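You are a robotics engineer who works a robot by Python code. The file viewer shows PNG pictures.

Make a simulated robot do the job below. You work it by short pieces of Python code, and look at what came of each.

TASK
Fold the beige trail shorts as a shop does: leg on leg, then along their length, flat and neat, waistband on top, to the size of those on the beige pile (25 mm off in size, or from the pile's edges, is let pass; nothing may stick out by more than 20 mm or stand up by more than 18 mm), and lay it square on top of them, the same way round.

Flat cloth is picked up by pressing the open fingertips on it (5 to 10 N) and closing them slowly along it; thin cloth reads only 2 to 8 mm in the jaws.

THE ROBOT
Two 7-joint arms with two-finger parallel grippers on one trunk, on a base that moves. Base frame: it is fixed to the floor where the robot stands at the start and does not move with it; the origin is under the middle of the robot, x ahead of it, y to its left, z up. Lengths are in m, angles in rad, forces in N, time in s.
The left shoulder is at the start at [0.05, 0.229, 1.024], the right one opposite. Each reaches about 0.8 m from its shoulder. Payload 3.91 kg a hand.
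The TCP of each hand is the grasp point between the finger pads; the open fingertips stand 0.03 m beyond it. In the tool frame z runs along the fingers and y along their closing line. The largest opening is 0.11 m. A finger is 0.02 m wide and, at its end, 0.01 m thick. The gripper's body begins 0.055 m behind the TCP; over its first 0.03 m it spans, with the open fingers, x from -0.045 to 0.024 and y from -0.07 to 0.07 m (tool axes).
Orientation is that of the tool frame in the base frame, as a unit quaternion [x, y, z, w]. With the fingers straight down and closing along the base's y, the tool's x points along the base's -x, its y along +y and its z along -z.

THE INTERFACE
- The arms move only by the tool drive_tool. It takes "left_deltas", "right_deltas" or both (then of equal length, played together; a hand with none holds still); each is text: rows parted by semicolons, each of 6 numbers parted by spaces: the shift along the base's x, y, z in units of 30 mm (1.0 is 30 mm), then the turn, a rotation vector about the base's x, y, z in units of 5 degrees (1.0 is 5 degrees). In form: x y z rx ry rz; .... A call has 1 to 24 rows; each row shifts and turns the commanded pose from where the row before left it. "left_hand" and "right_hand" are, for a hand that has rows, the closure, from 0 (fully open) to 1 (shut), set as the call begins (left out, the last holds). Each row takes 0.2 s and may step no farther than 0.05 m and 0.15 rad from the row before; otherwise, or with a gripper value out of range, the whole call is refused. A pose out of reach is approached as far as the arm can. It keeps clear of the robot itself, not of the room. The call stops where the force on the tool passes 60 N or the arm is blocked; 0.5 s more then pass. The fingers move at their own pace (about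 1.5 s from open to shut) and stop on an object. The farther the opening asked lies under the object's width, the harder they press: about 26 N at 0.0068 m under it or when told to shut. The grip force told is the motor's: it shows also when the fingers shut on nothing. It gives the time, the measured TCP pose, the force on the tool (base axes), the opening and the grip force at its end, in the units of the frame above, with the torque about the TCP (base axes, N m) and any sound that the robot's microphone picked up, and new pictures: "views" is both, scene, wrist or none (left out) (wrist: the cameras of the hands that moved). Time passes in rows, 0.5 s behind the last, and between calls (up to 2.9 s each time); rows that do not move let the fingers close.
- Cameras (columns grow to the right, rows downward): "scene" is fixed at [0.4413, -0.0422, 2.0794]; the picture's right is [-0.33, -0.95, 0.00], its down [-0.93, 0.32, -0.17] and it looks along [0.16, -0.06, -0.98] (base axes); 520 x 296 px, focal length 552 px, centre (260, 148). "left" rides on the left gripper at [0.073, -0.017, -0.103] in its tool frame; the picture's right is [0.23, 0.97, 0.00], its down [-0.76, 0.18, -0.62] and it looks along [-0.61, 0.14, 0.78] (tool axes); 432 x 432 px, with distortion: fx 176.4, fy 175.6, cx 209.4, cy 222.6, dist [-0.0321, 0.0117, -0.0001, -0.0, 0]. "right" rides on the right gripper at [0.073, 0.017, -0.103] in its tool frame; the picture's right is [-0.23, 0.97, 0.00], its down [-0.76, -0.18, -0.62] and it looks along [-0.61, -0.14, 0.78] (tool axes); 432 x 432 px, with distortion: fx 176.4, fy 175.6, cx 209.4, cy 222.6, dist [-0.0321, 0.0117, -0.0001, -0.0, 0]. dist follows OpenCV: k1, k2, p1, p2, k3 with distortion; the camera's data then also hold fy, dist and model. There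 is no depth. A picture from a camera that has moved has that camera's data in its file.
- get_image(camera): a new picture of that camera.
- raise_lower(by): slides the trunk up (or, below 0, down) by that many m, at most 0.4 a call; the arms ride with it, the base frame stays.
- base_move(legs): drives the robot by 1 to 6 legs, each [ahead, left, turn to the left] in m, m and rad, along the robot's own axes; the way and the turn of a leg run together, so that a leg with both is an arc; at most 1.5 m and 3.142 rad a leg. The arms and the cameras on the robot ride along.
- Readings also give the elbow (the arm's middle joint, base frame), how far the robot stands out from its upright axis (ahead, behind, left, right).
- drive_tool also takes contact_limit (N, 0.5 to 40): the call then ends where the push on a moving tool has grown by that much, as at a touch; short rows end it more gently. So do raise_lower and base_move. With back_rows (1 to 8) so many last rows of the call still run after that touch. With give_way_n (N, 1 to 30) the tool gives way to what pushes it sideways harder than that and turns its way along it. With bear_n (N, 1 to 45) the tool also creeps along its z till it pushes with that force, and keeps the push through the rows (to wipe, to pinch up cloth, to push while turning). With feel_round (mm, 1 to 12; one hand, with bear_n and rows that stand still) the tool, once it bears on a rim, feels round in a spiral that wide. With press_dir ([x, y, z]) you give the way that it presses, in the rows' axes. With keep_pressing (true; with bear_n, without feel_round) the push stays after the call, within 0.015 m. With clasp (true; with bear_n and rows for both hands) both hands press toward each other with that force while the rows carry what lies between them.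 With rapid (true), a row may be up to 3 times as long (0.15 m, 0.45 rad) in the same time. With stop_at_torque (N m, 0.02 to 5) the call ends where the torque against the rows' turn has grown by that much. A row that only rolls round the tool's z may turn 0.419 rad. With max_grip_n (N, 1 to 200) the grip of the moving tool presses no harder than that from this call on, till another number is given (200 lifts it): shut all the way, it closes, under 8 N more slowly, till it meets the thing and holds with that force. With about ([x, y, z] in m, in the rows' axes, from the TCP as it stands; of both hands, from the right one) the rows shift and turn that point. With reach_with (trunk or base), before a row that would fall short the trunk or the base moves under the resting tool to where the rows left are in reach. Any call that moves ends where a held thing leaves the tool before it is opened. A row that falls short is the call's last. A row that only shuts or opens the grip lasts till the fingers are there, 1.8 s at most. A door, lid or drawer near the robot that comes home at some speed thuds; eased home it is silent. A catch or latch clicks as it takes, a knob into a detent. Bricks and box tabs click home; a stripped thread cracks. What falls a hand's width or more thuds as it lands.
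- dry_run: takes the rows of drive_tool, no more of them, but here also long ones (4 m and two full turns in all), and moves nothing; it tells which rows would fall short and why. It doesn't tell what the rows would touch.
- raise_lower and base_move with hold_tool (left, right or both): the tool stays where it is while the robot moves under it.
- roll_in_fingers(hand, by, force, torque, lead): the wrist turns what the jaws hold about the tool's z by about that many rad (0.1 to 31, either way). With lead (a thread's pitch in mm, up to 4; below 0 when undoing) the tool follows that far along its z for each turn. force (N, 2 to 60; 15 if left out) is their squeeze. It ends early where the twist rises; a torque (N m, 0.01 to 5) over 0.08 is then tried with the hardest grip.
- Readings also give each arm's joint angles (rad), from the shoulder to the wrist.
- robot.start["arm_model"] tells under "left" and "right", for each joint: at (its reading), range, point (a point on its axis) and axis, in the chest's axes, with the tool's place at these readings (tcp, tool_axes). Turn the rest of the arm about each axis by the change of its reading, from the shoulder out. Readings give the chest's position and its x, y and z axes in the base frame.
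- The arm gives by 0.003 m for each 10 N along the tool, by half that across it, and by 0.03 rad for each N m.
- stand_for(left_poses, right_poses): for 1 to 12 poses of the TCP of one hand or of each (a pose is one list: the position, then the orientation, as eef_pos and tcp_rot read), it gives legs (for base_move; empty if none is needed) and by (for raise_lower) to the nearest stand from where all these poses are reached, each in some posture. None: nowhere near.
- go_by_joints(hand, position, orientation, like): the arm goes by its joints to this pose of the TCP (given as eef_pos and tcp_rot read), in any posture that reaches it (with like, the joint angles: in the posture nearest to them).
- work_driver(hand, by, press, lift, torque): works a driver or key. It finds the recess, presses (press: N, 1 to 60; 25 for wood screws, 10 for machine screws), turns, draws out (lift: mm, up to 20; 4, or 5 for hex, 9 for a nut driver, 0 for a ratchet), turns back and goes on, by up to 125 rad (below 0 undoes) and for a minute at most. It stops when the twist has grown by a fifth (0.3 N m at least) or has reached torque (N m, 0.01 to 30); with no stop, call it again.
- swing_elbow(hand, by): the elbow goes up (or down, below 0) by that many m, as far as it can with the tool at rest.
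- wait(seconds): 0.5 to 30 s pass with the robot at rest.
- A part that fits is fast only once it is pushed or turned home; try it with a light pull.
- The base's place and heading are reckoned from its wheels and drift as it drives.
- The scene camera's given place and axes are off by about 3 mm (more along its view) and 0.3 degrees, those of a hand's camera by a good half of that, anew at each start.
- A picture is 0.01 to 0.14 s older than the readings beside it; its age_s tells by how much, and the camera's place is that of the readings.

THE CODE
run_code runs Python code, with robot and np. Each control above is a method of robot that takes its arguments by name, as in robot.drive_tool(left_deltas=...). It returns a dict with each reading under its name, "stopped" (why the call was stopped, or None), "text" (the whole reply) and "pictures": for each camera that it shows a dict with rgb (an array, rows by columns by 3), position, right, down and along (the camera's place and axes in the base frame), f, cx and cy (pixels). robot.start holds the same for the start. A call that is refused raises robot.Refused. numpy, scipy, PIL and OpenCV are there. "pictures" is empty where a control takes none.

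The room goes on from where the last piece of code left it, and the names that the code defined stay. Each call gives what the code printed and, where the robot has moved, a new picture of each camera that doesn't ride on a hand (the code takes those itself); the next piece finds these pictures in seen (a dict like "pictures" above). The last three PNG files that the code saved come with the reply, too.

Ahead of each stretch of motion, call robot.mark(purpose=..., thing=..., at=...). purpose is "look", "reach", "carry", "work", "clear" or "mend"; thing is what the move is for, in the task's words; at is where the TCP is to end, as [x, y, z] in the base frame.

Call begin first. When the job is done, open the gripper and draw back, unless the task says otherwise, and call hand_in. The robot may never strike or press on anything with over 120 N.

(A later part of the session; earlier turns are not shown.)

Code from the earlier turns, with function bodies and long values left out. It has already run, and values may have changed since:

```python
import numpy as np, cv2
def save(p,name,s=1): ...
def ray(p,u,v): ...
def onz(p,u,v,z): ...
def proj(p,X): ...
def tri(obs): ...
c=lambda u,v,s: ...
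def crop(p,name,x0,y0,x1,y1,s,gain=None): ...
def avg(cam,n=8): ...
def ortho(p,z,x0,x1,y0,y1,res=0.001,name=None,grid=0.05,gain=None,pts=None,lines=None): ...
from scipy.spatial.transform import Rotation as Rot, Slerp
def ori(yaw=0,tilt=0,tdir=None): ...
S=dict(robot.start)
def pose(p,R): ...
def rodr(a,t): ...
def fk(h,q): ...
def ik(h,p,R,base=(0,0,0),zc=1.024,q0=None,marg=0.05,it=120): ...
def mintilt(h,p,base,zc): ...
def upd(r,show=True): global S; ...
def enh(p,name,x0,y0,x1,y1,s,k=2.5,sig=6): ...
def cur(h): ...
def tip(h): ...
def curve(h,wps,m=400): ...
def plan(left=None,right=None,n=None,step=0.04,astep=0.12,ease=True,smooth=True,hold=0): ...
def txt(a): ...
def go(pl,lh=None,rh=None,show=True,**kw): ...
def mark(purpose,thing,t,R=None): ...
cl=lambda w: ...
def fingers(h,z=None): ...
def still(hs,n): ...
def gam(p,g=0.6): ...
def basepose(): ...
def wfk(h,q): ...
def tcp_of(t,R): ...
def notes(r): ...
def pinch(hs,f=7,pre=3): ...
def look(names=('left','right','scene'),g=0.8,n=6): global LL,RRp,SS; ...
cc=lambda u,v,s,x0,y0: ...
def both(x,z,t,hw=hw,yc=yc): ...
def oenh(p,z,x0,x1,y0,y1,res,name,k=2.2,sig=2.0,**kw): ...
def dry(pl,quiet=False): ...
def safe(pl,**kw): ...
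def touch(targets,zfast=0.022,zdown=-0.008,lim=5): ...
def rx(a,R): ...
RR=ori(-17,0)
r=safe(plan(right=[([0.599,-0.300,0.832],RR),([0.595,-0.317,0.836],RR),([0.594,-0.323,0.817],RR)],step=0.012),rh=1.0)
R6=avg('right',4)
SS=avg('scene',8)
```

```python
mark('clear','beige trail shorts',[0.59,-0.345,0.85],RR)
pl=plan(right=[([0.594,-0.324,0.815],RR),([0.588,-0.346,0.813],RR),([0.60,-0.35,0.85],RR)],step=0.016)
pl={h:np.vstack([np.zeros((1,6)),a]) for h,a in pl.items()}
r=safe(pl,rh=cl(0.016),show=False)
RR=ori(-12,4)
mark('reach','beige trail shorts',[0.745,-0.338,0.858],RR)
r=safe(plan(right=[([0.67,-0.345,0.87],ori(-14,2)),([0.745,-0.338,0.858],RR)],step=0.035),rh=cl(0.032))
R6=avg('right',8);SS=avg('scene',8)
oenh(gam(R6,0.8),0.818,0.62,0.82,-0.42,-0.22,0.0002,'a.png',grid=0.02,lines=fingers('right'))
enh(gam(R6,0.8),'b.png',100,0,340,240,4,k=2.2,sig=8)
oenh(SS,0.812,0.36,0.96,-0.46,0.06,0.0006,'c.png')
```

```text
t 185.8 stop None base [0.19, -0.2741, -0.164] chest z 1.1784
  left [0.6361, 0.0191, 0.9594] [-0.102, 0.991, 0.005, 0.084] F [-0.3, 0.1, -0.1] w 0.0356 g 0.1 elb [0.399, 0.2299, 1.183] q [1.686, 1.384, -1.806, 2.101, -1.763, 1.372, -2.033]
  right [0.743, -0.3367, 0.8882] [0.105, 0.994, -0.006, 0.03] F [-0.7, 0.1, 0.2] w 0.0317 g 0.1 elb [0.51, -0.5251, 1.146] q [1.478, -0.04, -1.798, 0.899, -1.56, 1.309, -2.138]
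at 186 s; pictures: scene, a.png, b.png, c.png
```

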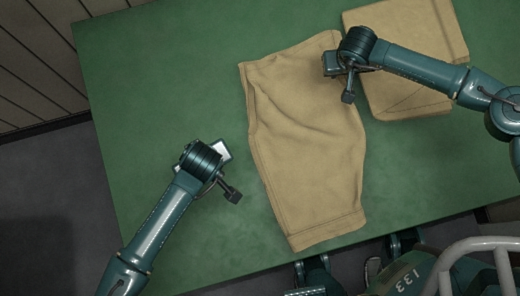

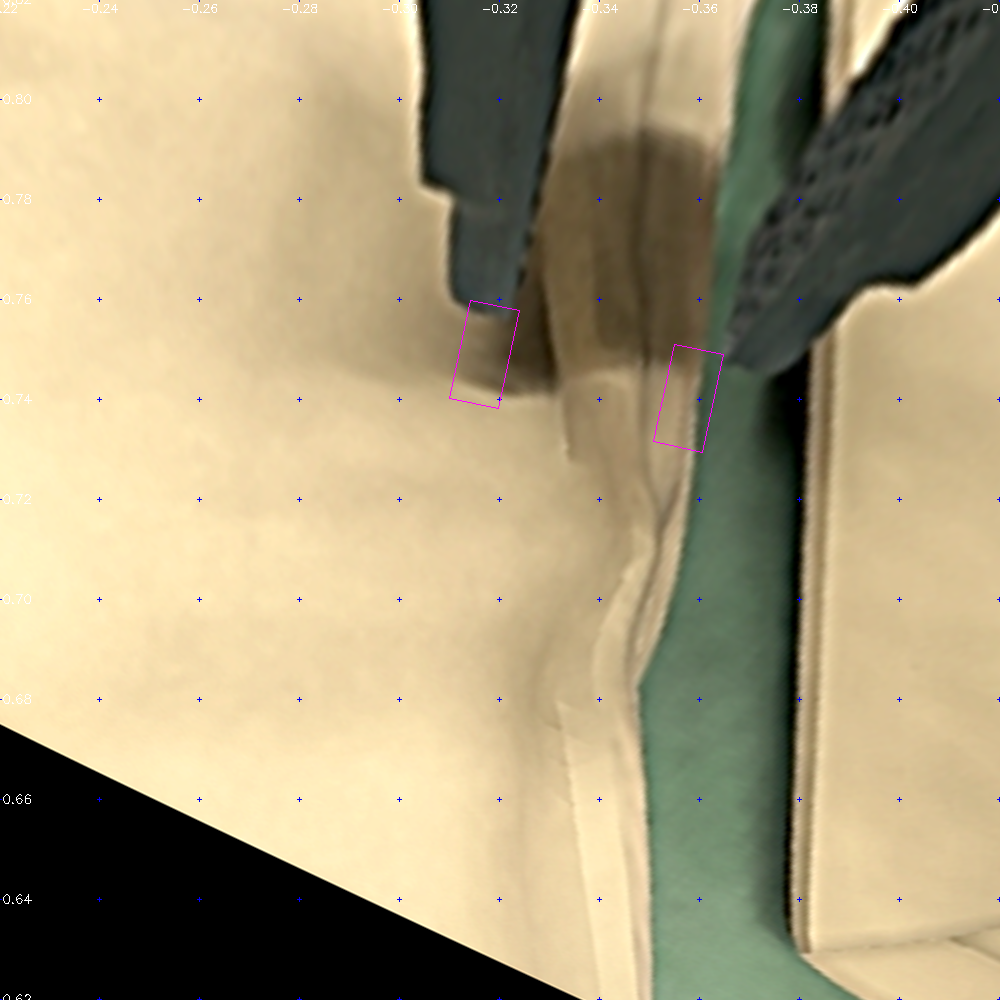

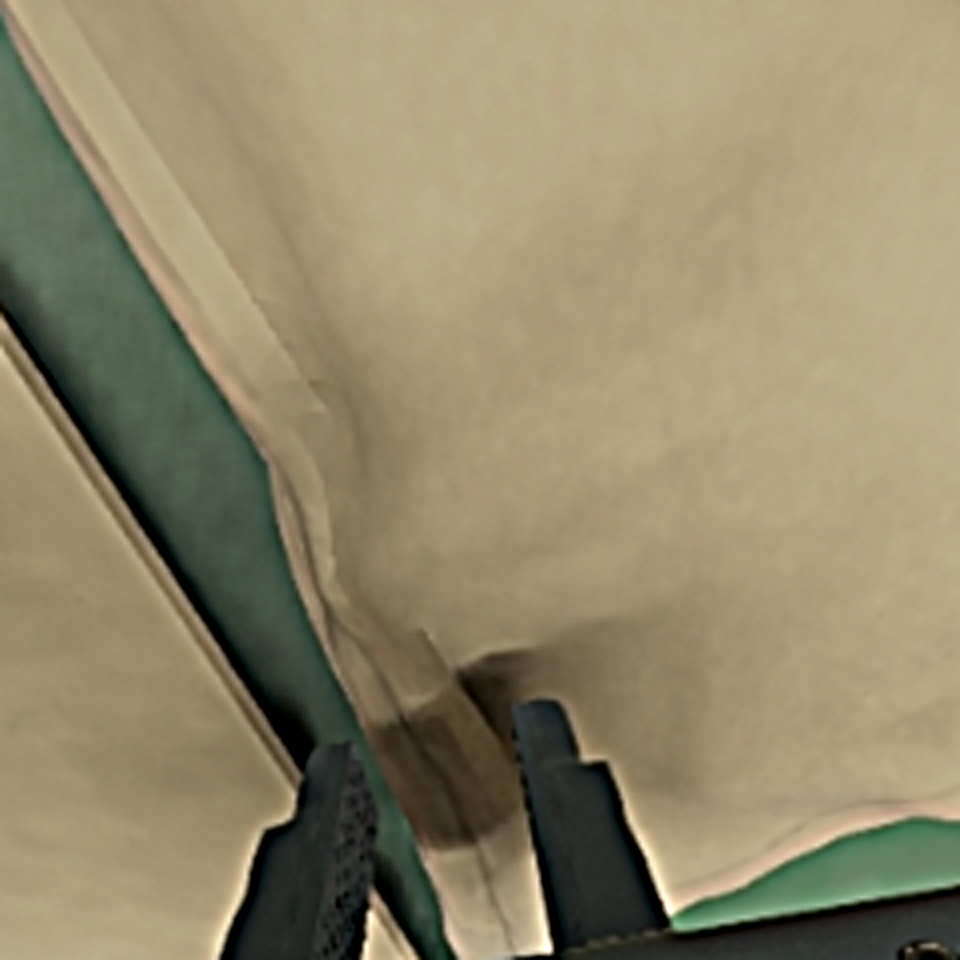

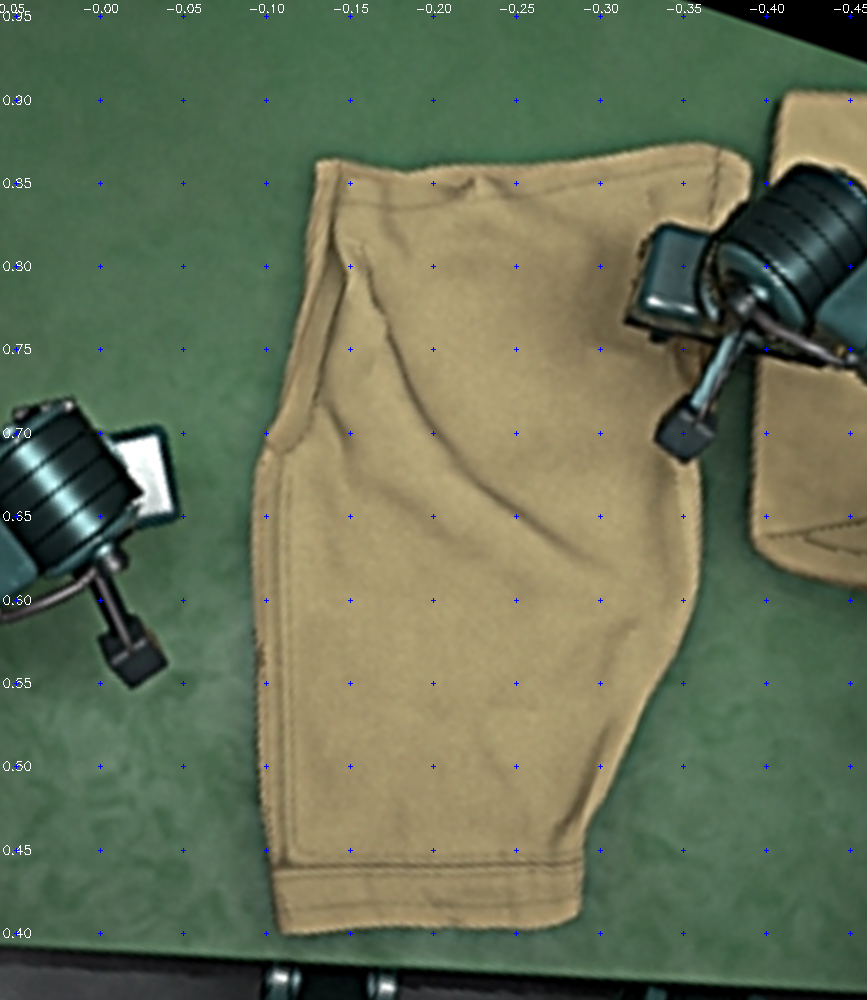

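```python
RR=ori(-7,5)
mark('work','beige trail shorts',[0.757,-0.352,0.816],RR)
r=safe(plan(right=[([0.754,-0.336,0.838],RR),([0.755,-0.336,0.8135],RR)],step=0.014),rh=cl(0.028),show=False);print(tip('right'),S['right_contact_force'])
r=go(still(['right'],1),rh=1.0);notes(r)
R6=avg('right',4)
enh(gam(R6,0.7),'b.png',100,0,340,240,4,k=2.2,sig=8)
```

```text
[ 0.75531101 -0.33637763  0.81333252] [-0.9, -0.2, 0.6]
t 187.9 stop None base [0.19, -0.2741, -0.164] chest z 1.1784
  left [0.636, 0.0192, 0.9594] [-0.102, 0.991, 0.005, 0.084] F [-0.2, 0.0, -0.3] w 0.0356 g 0.3 elb [0.399, 0.2299, 1.183] q [1.684, 1.386, -1.806, 2.101, -1.763, 1.372, -2.033]
  right [0.7526, -0.3362, 0.8436] [0.063, 0.997, 0.0, 0.047] F [-0.5, -0.4, 1.2] w 0.0022 g 26.1 elb [0.5063, -0.5097, 1.1189] q [1.391, -0.086, -1.826, 0.784, -1.602, 1.211, -2.269]
at 188 s; pictures: scene, b.png
```

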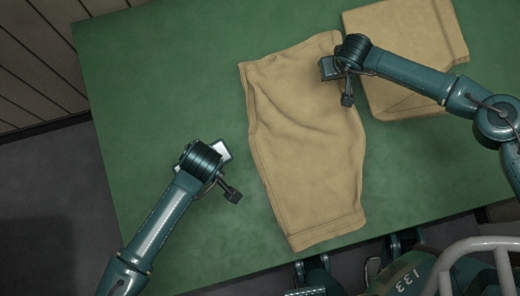

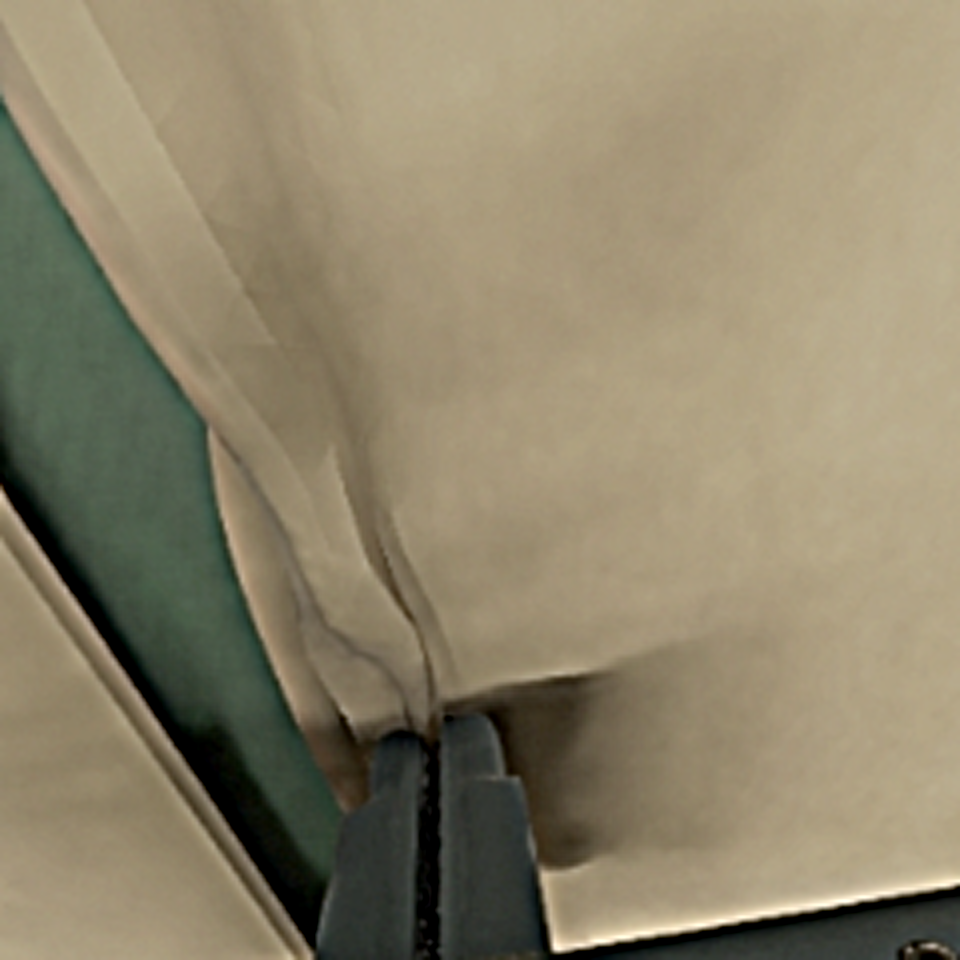

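```python
r=safe(plan(right=[([0.756,-0.339,0.828],RR),([0.757,-0.348,0.829],RR),([0.757,-0.350,0.816],RR)],step=0.012),rh=1.0,show=False)
mark('clear','beige trail shorts',[0.66,-0.38,0.90],RR)
pl=plan(right=[([0.757,-0.351,0.815],RR),([0.756,-0.362,0.815],RR),([0.75,-0.362,0.86],RR)],step=0.016)
pl={h:np.vstack([np.zeros((1,6)),a]) for h,a in pl.items()}
r=safe(pl,rh=cl(0.013),show=False)
mark('reach','beige trail shorts',[0.53,-0.36,0.92],ori(-70,0))
pl=plan(right=[([0.66,-0.37,0.905],ori(-32,2)),([0.53,-0.37,0.92],ori(-70,0))],left=[([0.62,-0.005,0.93],ori(38,5,10)),([0.56,-0.03,0.93],ori(75,0))],step=0.04,astep=0.14)
r=safe(pl,lh=cl(0.045),rh=cl(0.045))
SS=avg('scene',12);H2=SS
oenh(SS,0.812,0.36,0.96,-0.46,0.06,0.0006,'c.png')
```

```text
t 193.8 stop None base [0.19, -0.2741, -0.164] chest z 1.1757
  left [0.5595, -0.0297, 0.9601] [-0.61, 0.792, -0.001, 0.001] F [0.1, -0.2, 0.0] w 0.0446 g 0.1 elb [0.406, 0.227, 1.182] q [1.698, 1.36, -1.806, 2.299, -1.628, 1.468, -0.728]
  right [0.53, -0.3703, 0.9501] [0.575, 0.818, 0.0, 0.002] F [-0.4, 0.2, 0.5] w 0.0454 g 0.2 elb [0.471, -0.657, 1.21] q [1.705, 0.407, -1.827, 2.023, -1.55, 1.337, -0.478]
at 194 s; pictures: scene, c.png
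```

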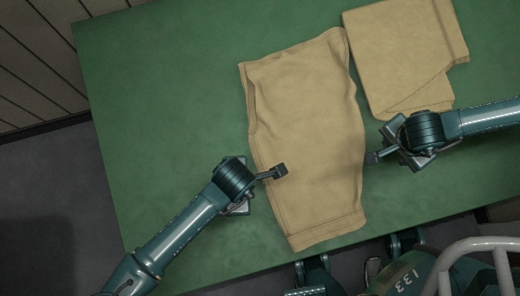

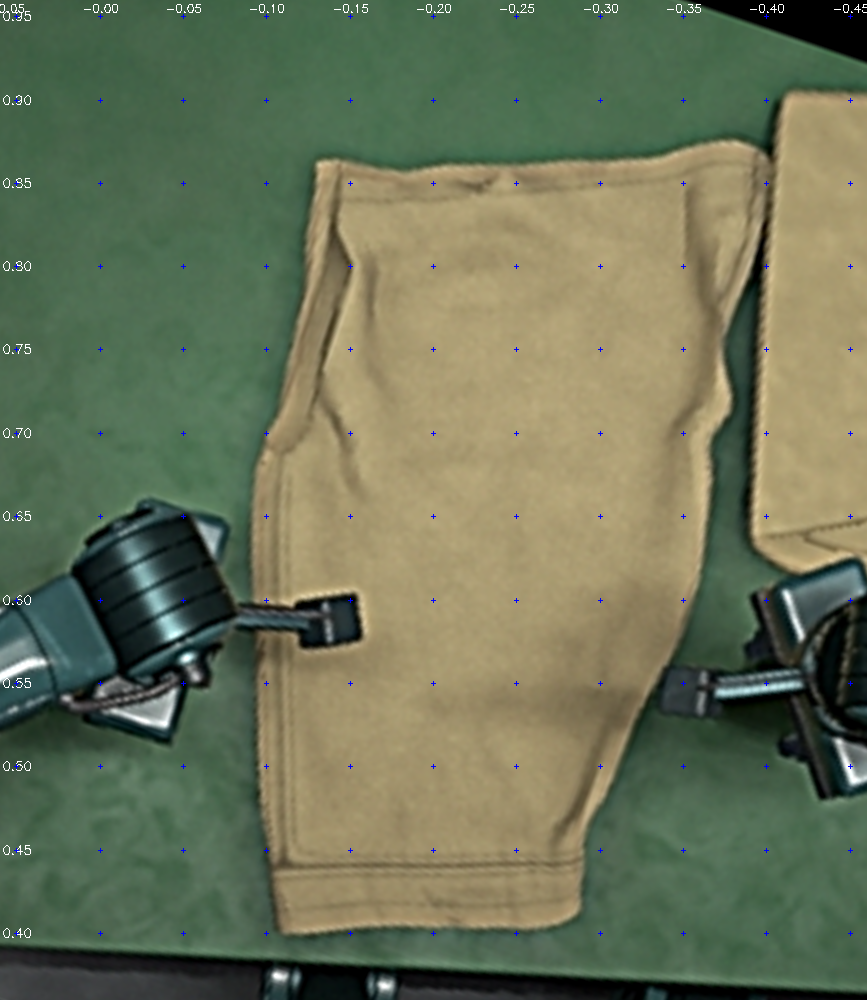

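```python
def leg_to(x,y,h):
    x0,y0,h0=S['robot x, y, heading']; d=np.array([x-x0,y-y0]); dh=h-h0
    # way and turn run together: rotate by the mean heading
    a=h0+dh/2; k=1 if abs(dh)<1e-3 else (dh/2)/np.sin(dh/2)
    return [float(k*(d[0]*np.cos(a)+d[1]*np.sin(a))),float(k*(-d[0]*np.sin(a)+d[1]*np.cos(a))),float(dh)]
print(leg_to(0.15,-0.19,-0.02))
mark('reach','beige trail shorts',[0.42,-0.125,0.86])
r=upd(robot.base_move(legs=[leg_to(0.15,-0.19,-0.02)]));notes(r)
def vee(side,lean,tilt,yaw=0):
    """closing along x (turned by yaw); leaned outward by lean about the closing line, then tipped forward by tilt"""
    s=1 if side=='left' else -1
    return Rot.from_euler('z',yaw,degrees=True)*Rot.from_euler('y',-tilt,degrees=True)*Rot.from_euler('x',-s*lean,degrees=True)*ori(90*s)
print(vee('left',20,6).apply([0,0,1]),vee('right',20,6).apply([0,0,1]))
for lean in (15,20,25):
    pl=plan(left=[([0.418,-0.118,0.86],vee('left',lean,5)),([0.418,-0.118,0.808],vee('left',lean,5))],right=[([0.42,-0.256,0.86],vee('right',lean,5)),([0.42,-0.256,0.808],vee('right',lean,5))])
    print(lean);dry(pl)
```

```text
[-0.04759824359735849, 0.08013875075794856, 0.14400000000000002]
t 195.3 stop None base [0.1481, -0.1851, -0.011] chest z 1.1758
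  left [0.4791, 0.1064, 0.9602] [-0.666, 0.746, -0.001, 0.001] F [-0.1, -0.1, -0.2] w 0.0446 g 0.0 elb [0.2888, 0.3379, 1.182] q [1.698, 1.358, -1.806, 2.299, -1.627, 1.468, -0.731]
  right [0.5003, -0.2344, 0.9499] [0.512, 0.859, -0.001, 0.001] F [-0.5, -0.2, 0.7] w 0.0454 g 0.1 elb [0.4841, -0.526, 1.21] q [1.703, 0.405, -1.827, 2.021, -1.548, 1.337, -0.483]
[ 0.09822463 -0.34202014 -0.93454489] [ 0.09822463  0.34202014 -0.93454489]
15
rows 11 every row is in reach
20
rows 11 every row is in reach
25
rows 11 every row is in reach
at 195 s; pictures: scene
```

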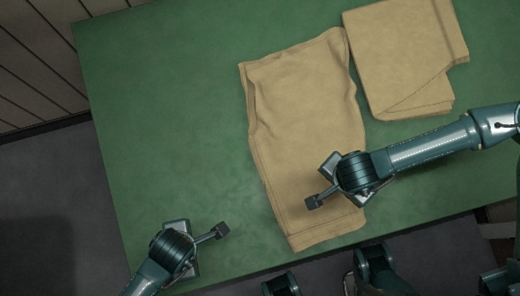

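```python
RL=vee('left',20,5,1.5);RR=vee('right',20,5,1.5)
mark('reach','beige trail shorts',[0.418,-0.112,0.85],RL)
pl=plan(left=[([0.44,-0.03,0.90],vee('left',13,3,-2)),([0.418,-0.112,0.85],RL)],right=[([0.455,-0.26,0.895],vee('right',14,3,10)),([0.418,-0.26,0.85],RR)],step=0.035)
r=safe(pl)
LL=avg('left',8);R6=avg('right',8);SS=avg('scene',4)
oenh(gam(LL,0.7),0.812,0.36,0.50,-0.24,-0.04,0.0002,'a.png',grid=0.01,lines=fingers('left'))
oenh(gam(R6,0.7),0.812,0.36,0.50,-0.33,-0.13,0.0002,'b.png',grid=0.01,lines=fingers('right'))
crop(SS,'c.png',220,150,420,296,5)
```

```text
t 197.4 stop None base [0.148, -0.1847, -0.011] chest z 1.1757
  left [0.4145, -0.1022, 0.8784] [0.699, -0.693, 0.152, 0.091] F [0.5, -1.0, -0.2] w 0.0446 g 0.1 elb [0.415, 0.257, 1.114] q [1.314, 0.843, -1.864, 2.454, -2.203, 1.077, 0.175]
  right [0.4148, -0.27, 0.8778] [0.68, 0.711, 0.15, -0.096] F [-0.6, -0.3, -0.3] w 0.0454 g 0.0 elb [0.419, -0.6261, 1.1289] q [1.401, 0.785, -1.937, 2.419, -2.154, 1.014, 0.129]
at 197 s; pictures: scene, a.png, b.png, c.png
```

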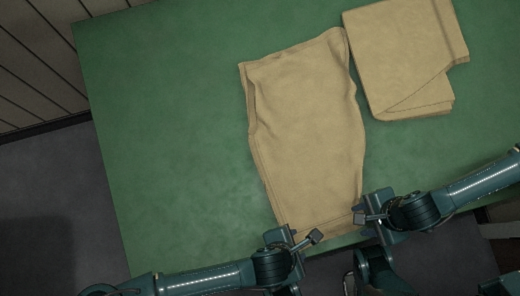

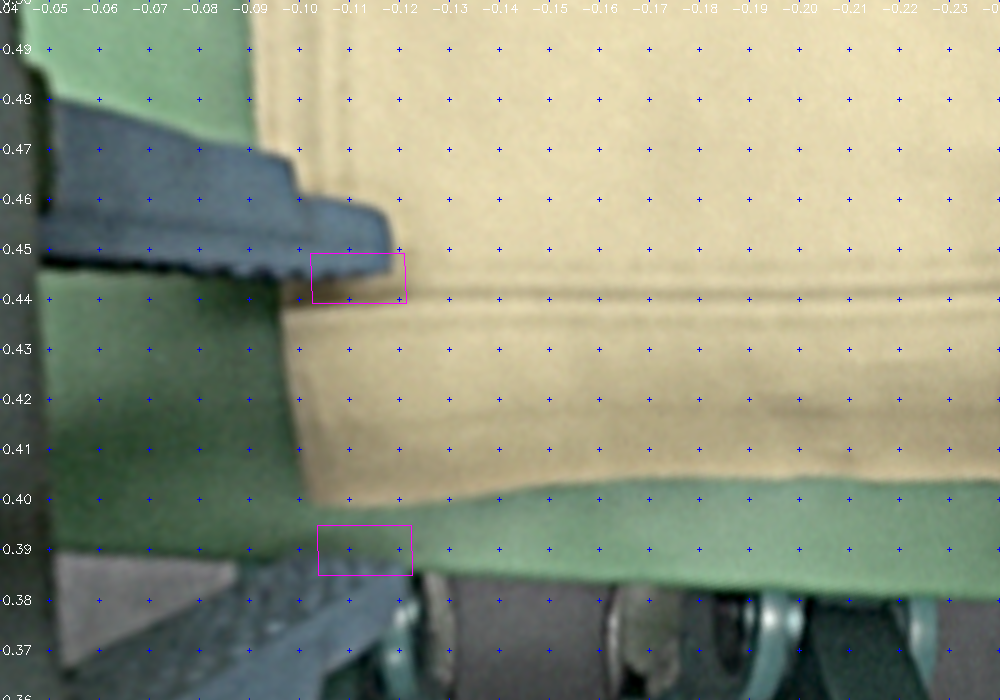

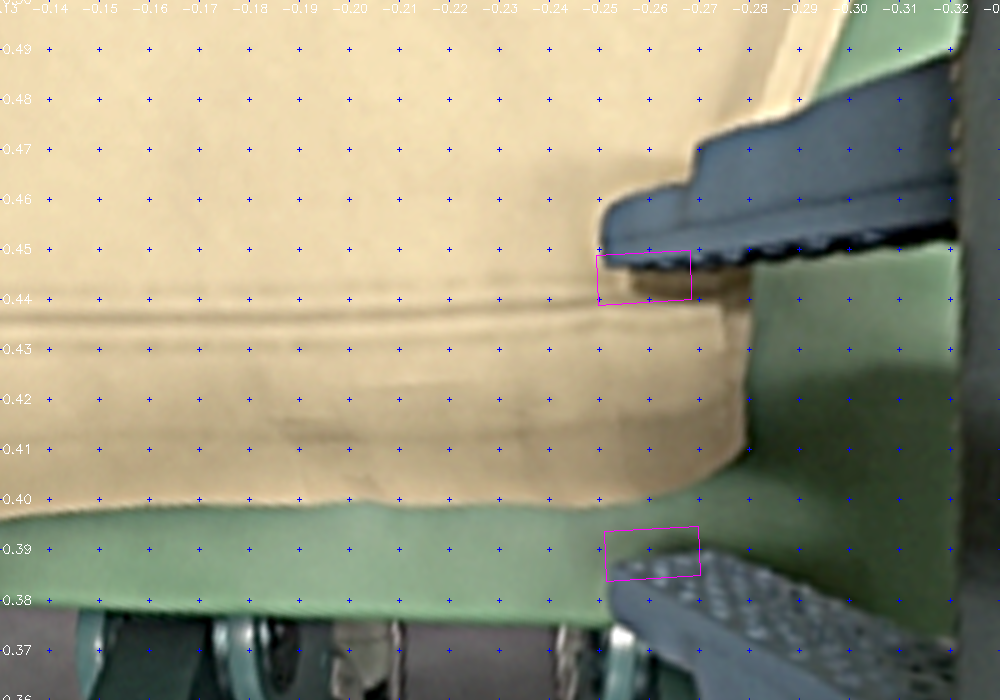

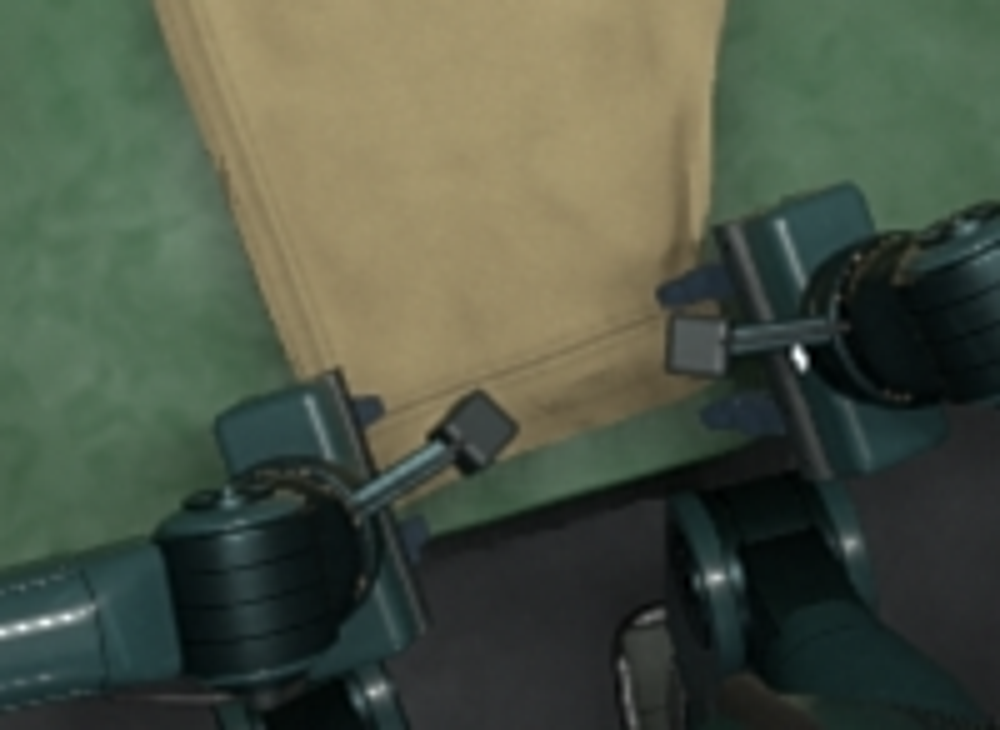

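```python
mark('work','beige trail shorts',[0.43,-0.117,0.809],RL)
pl=plan(left=[([0.4195,-0.116,0.83],RL),([0.4195,-0.117,0.814],RL)],right=[([0.4205,-0.257,0.83],RR),([0.4205,-0.256,0.814],RR)],step=0.014)
r=safe(pl,show=False);print(S['left_contact_force'],S['right_contact_force'])
r=go(still(['left','right'],4),bear_n=7,show=False);print(tip('left'),tip('right'),S['left_contact_force'],S['right_contact_force'])
def sweep(dl,dr,n=2,hold=2):
    return {h:np.vstack([np.tile(np.r_[np.array(d)/0.03/n,0,0,0],(n,1)),np.zeros((hold,6))]) for h,d in(('left',dl),('right',dr))}
r=go(sweep([0.010,0,0],[0.012,0,0]),lh=1.0,rh=1.0,bear_n=7);notes(r)
print(tip('left'),tip('right'))
LL=avg('left',4);R6=avg('right',4)
enh(gam(LL,0.6),'a.png',130,70,300,240,5,k=2,sig=8)
enh(gam(R6,0.6),'b.png',130,70,300,240,5,k=2,sig=8)
```

```text
[0.5, -1.0, -0.4] [-0.8, -0.3, 0.3]
[ 0.42080165 -0.11904034  0.80676207] [ 0.42238879 -0.25336547  0.80910978] [-0.1, 0.4, 4.5] [-1.0, -1.3, 3.6]
t 201.4 stop None base [0.148, -0.1847, -0.011] chest z 1.1762
  left [0.4274, -0.1103, 0.8356] [0.699, -0.691, 0.161, 0.092] F [-1.8, -1.2, 9.6] w 0.0032 g 25.6 elb [0.4169, 0.247, 1.09] q [1.215, 0.798, -1.895, 2.327, -2.313, 1.0, 0.152]
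  right [0.4317, -0.2628, 0.8382] [0.68, 0.71, 0.157, -0.094] F [0.0, 0.5, 6.4] w 0.0068 g 22.0 elb [0.425, -0.6151, 1.1099] q [1.326, 0.737, -1.979, 2.292, -2.241, 0.935, 0.106]
[ 0.43033665 -0.12082862  0.80766214] [ 0.43410124 -0.25227644  0.81020913]
at 201 s; pictures: scene, a.png, b.png
```

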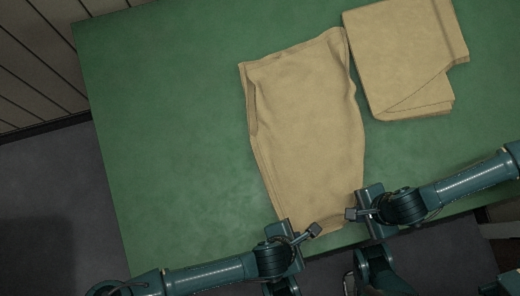

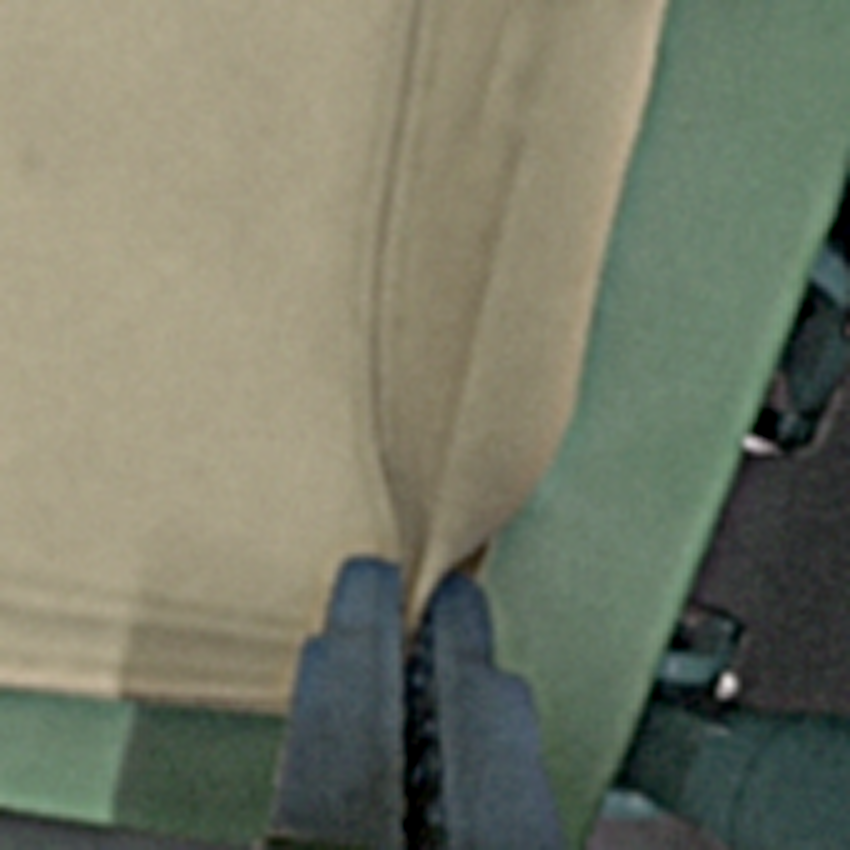

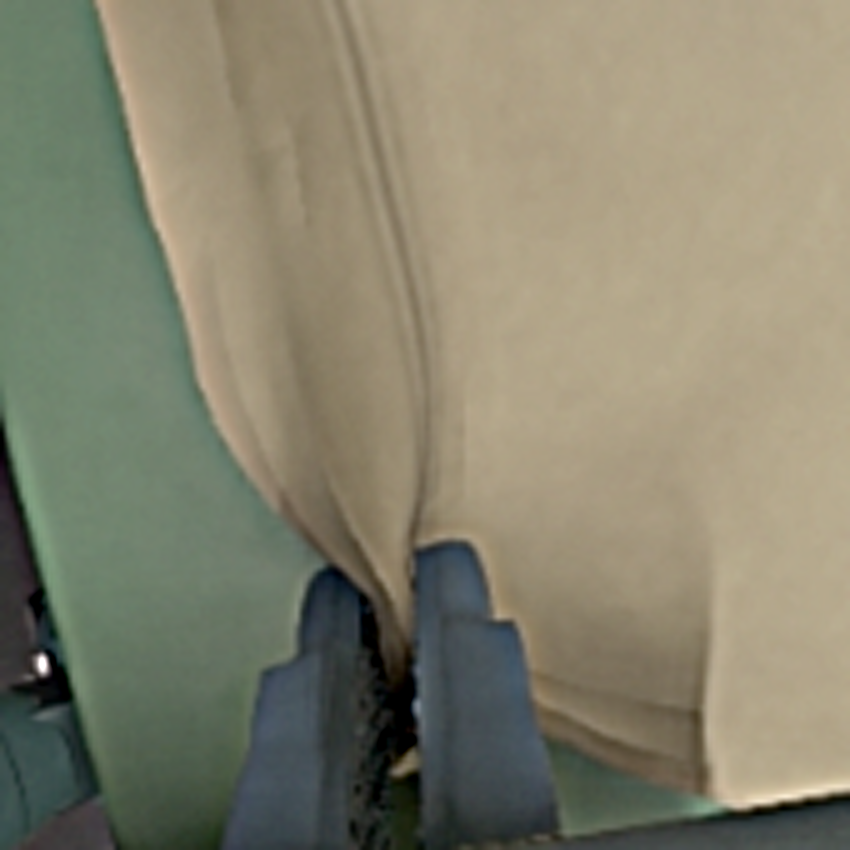

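```python
yl,yr=-0.1205,-0.2535
def W2(x,z,lean,tilt,dy=0): 
    o=(x-0.432)*0.02+dy
    return ([x-0.002,yl+o,z],vee('left',lean,tilt,1.5)),([x+0.002,yr+o,z+0.002],vee('right',lean,tilt,1.5))
W=[W2(0.443,0.84,20,3),W2(0.49,0.895,20,2),W2(0.56,0.945,20,5),W2(0.645,0.98,20,10)]
pl=plan(left=[w[0] for w in W],right=[w[1] for w in W],step=0.026)
mark('work','beige trail shorts',W[-1][0][0],W[-1][0][1])
r=safe(pl,lh=1.0,rh=1.0)
look(n=4,g=0.7)
```

```text
t 204.1 stop None base [0.148, -0.1847, -0.011] chest z 1.1759
  left [0.6391, -0.1056, 1.0051] [-0.693, 0.696, -0.18, -0.059] F [0.4, -2.6, -0.8] w 0.0032 g 25.9 elb [0.456, 0.217, 1.1852] q [1.609, 0.682, -1.6, 1.78, -1.546, 1.178, -0.463]
  right [0.6425, -0.2601, 1.0064] [0.674, 0.714, 0.179, -0.065] F [-1.2, 1.3, -1.2] w 0.0065 g 21.2 elb [0.4571, -0.5811, 1.2021] q [1.679, 0.606, -1.691, 1.714, -1.459, 1.119, -0.548]
at 205 s; pictures: scene, a.png, b.png, c.png
```

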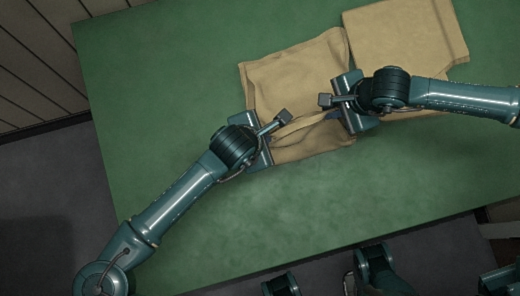

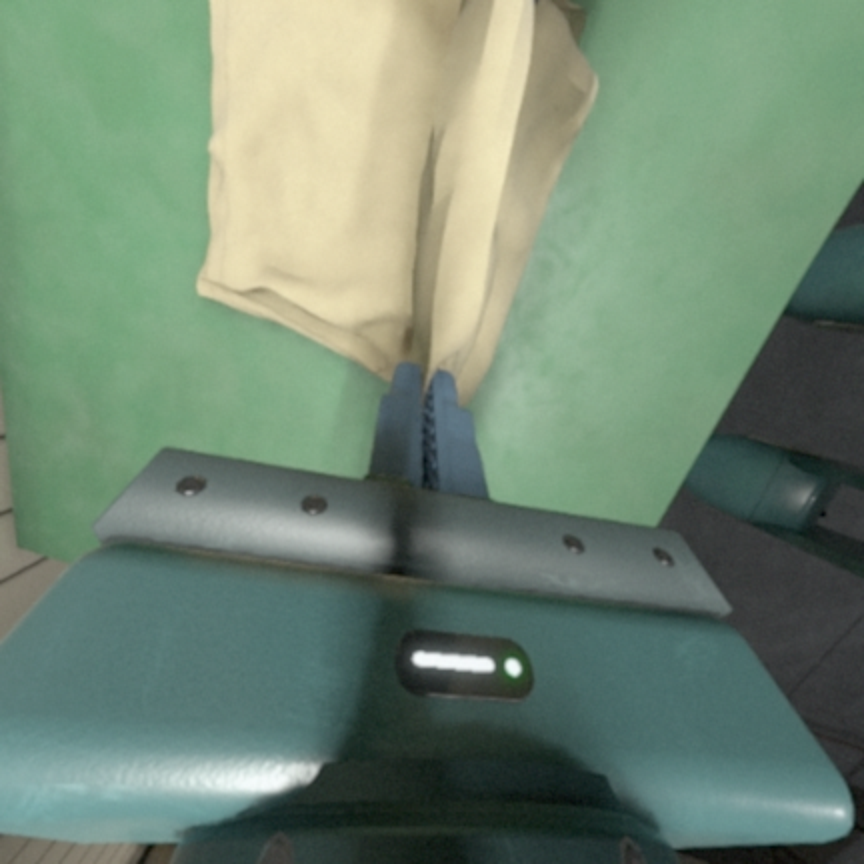

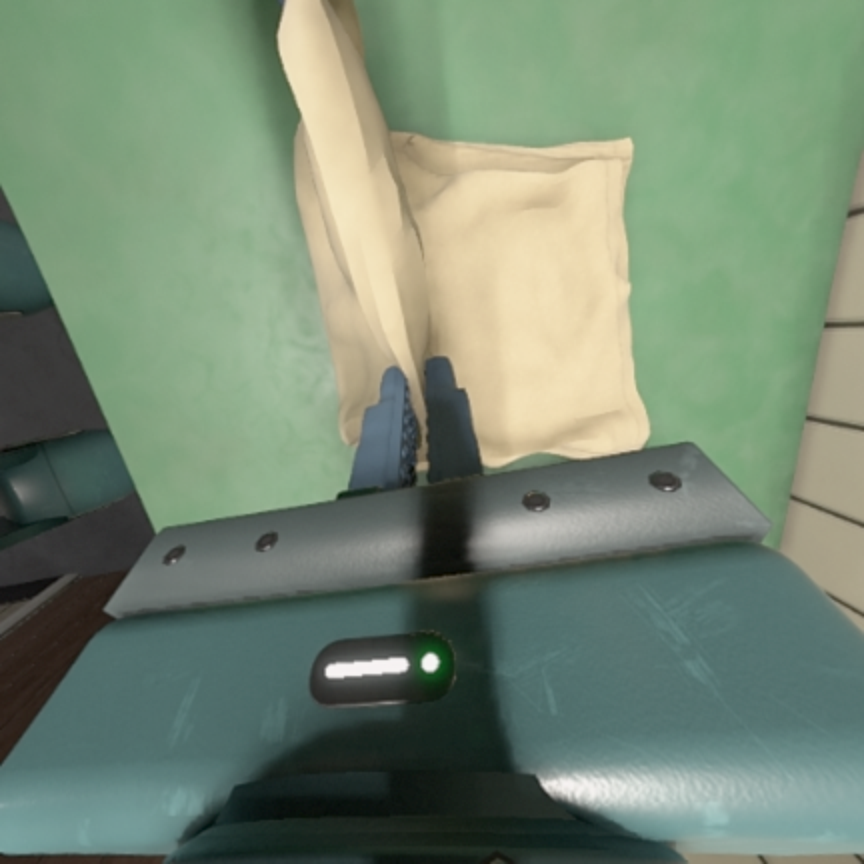

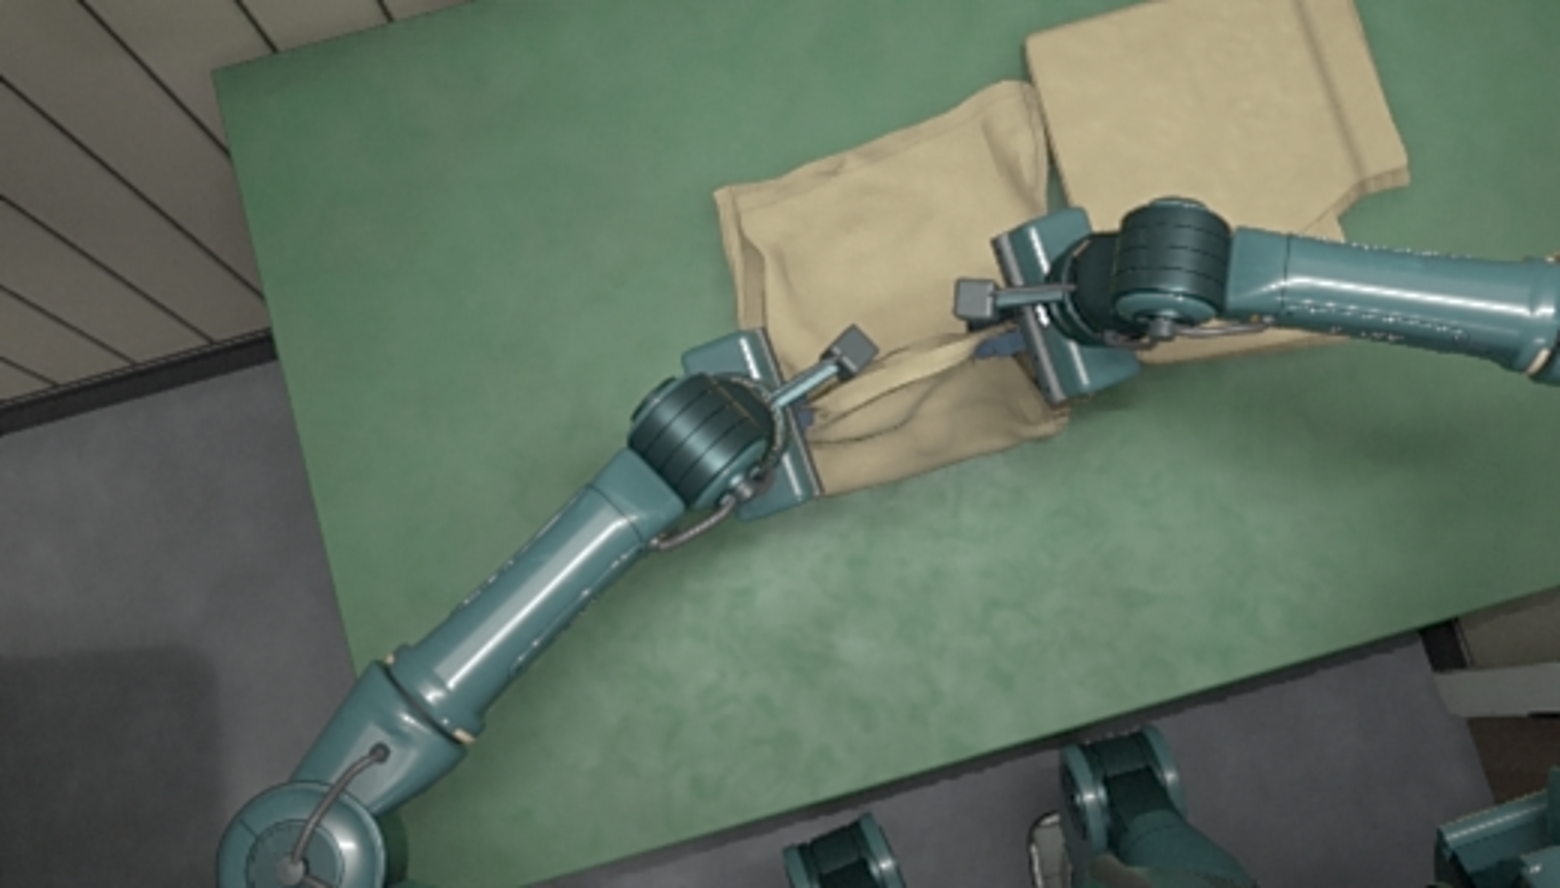

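```python
mark('work','beige trail shorts',[0.70,-0.116,0.98],cur('left')[1])
r=upd(robot.base_move(legs=[[0.055,0.0,0.0]]));notes(r)
print(tip('left'),tip('right'))
W=[W2(0.78,0.955,19,17),W2(0.85,0.90,19,25),W2(0.893,0.85,18,31)]
pl=plan(left=[w[0] for w in W],right=[w[1] for w in W],step=0.024)
dry(pl)
W3=W+[W2(0.918,0.818,18,32),W2(0.95,0.818,18,36)]
dry(plan(left=[w[0] for w in W3],right=[w[1] for w in W3],step=0.024))
```

```text
t 206.0 stop None base [0.203, -0.1864, -0.015] chest z 1.1757
  left [0.6945, -0.1062, 1.0043] [-0.693, 0.695, -0.18, -0.058] F [0.5, -3.1, -0.7] w 0.0032 g 26.0 elb [0.5121, 0.217, 1.1841] q [1.607, 0.684, -1.602, 1.784, -1.548, 1.176, -0.461]
  right [0.6986, -0.261, 1.0059] [0.675, 0.713, 0.179, -0.065] F [-1.0, 1.7, -1.5] w 0.0065 g 21.4 elb [0.513, -0.5822, 1.202] q [1.679, 0.606, -1.691, 1.714, -1.461, 1.117, -0.548]
[ 0.69957068 -0.11612719  0.97644791] [ 0.70306764 -0.25071255  0.97807539]
rows 11 every row is in reach
rows 14 right hand would fall short: row 14 (row 14: the arm is stretched; short by 0.009 m and 0.017 rad; the last pose is in reach with the trunk moved by -0.05 m; with reach_with the robot looks for a place from which the rows are in reach)
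at 206 s; pictures: scene
```

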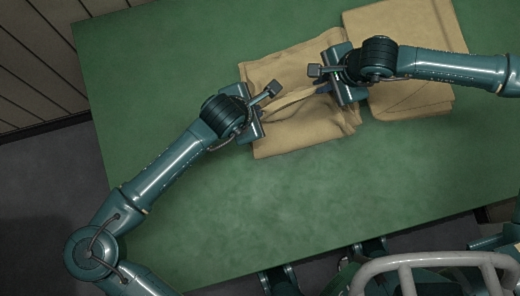

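```python
W=[W2(0.78,0.965,19,17),W2(0.84,0.932,19,24),W2(0.882,0.897,18,29)]
pl=plan(left=[w[0] for w in W],right=[w[1] for w in W],step=0.024)
mark('work','beige trail shorts',[0.882,-0.112,0.847],W[-1][0][1])
r=safe(pl,show=False)
r=upd(robot.raise_lower(by=-0.052));notes(r)
print(tip('left'),tip('right'))
LL=avg('left',6);R6=avg('right',6);SS=avg('scene',8)
save(gam(LL,0.9),'a.png',2);save(gam(R6,0.9),'b.png',2)
oenh(SS,0.82,0.56,1.02,-0.46,0.02,0.0005,'c.png',grid=0.02)
```

```text
t 210.4 stop None base [0.2033, -0.1865, -0.015] chest z 1.1234
  left [0.8653, -0.1029, 0.8712] [-0.657, 0.697, -0.28, 0.068] F [-0.2, -2.3, -0.7] w 0.0032 g 26.2 elb [0.5479, 0.141, 1.0829] q [1.438, 0.407, -1.655, 1.134, -1.758, 0.822, -0.817]
  right [0.87, -0.2541, 0.8729] [0.64, 0.711, 0.284, 0.063] F [-2.3, 0.3, -0.7] w 0.0065 g 21.2 elb [0.5501, -0.4939, 1.0898] q [1.471, 0.298, -1.721, 1.028, -1.641, 0.782, -0.915]
[ 0.87917467 -0.11192469  0.84617904] [ 0.88359663 -0.2444013   0.84797879]
at 210 s; pictures: scene, a.png, b.png, c.png
```

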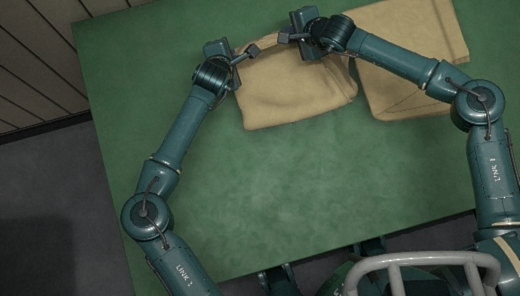

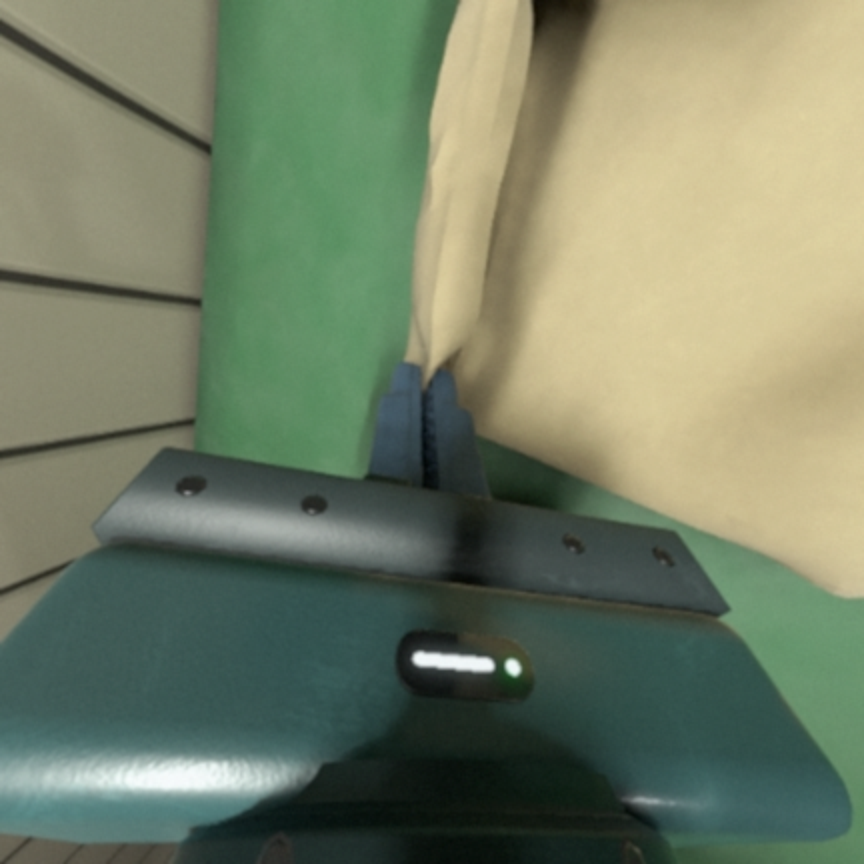

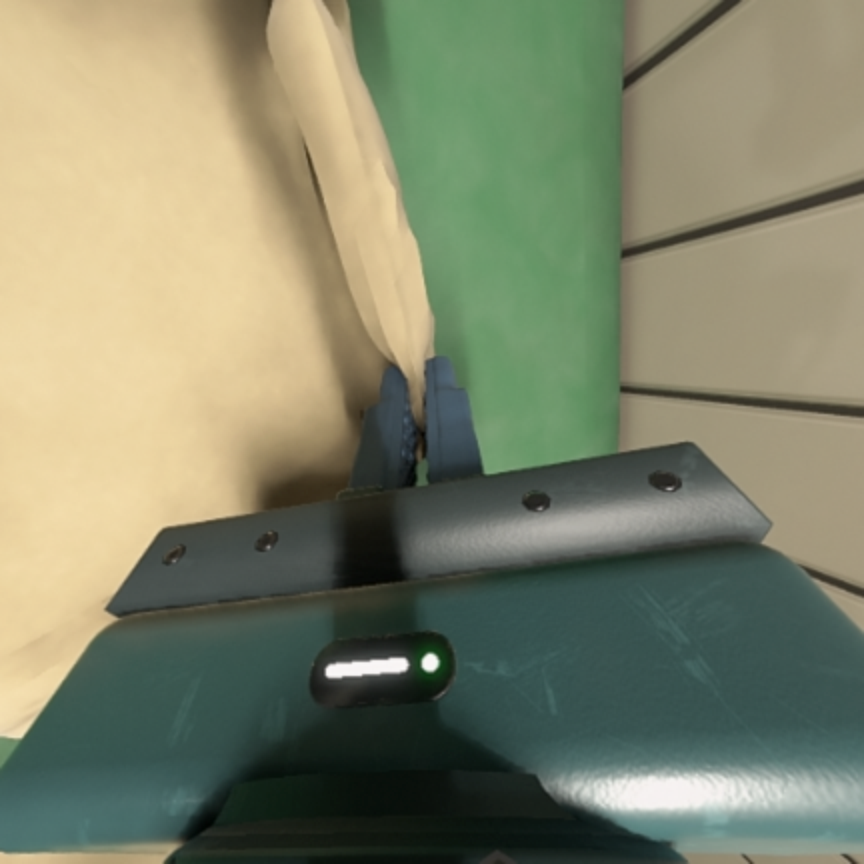

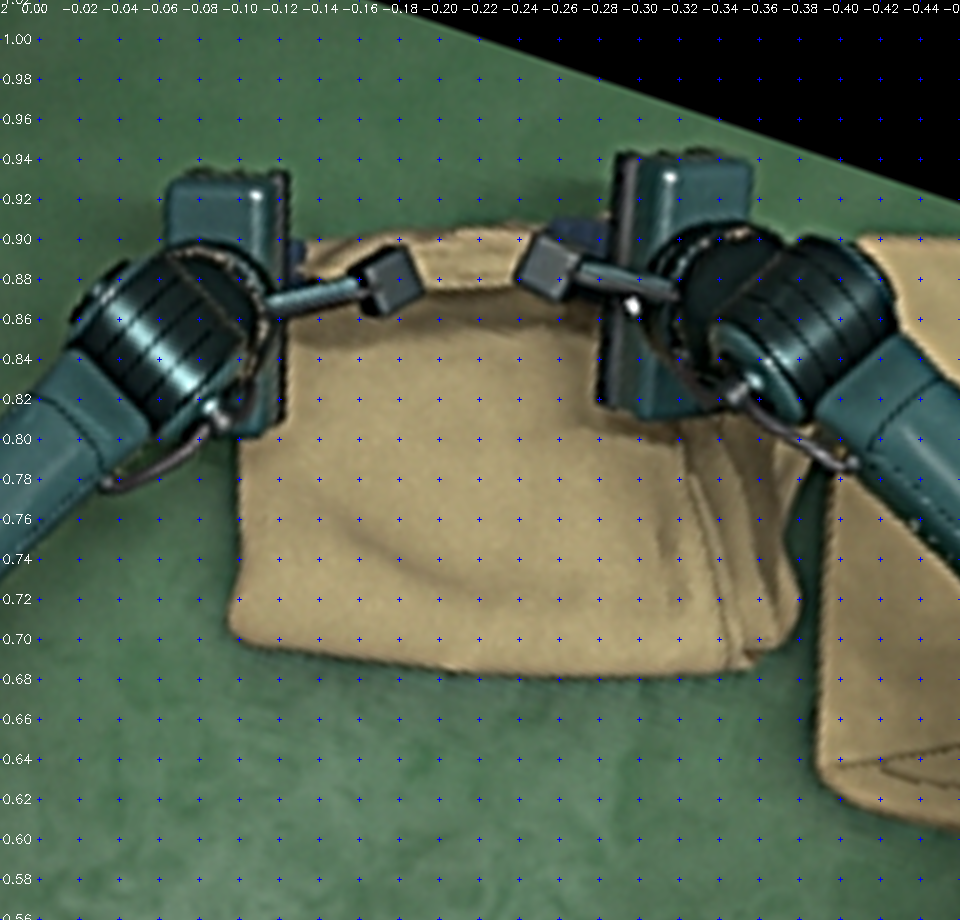

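```python
W=[W2(0.905,0.835,18,30),W2(0.922,0.821,18,31)]
pl=plan(left=[w[0] for w in W],right=[w[1] for w in W],step=0.014)
mark('work','beige trail shorts',W[-1][0][0],W[-1][0][1])
r=safe(pl)
print(tip('left'),tip('right'))
LL=avg('left',6);R6=avg('right',6);SS=avg('scene',8)
save(gam(LL,0.9),'a.png',2);save(gam(R6,0.9),'b.png',2)
oenh(SS,0.82,0.56,1.02,-0.46,0.02,0.0005,'c.png',grid=0.02)
```

```text
t 211.6 stop None base [0.2033, -0.1864, -0.015] chest z 1.1235
  left [0.9049, -0.1018, 0.8462] [-0.653, 0.694, -0.292, 0.085] F [-1.1, -2.0, 2.5] w 0.0032 g 26.6 elb [0.555, 0.1001, 1.0618] q [1.372, 0.272, -1.616, 0.834, -1.693, 0.754, -1.019]
  right [0.9085, -0.2523, 0.8484] [0.633, 0.712, 0.292, 0.076] F [-3.6, 0.9, 1.7] w 0.0065 g 21.2 elb [0.5551, -0.4439, 1.066] q [1.388, 0.134, -1.653, 0.667, -1.548, 0.75, -1.185]
[ 0.91987196 -0.11062387  0.82174638] [ 0.92285593 -0.2426995   0.82386966]
at 212 s; pictures: scene, a.png, b.png, c.png
```

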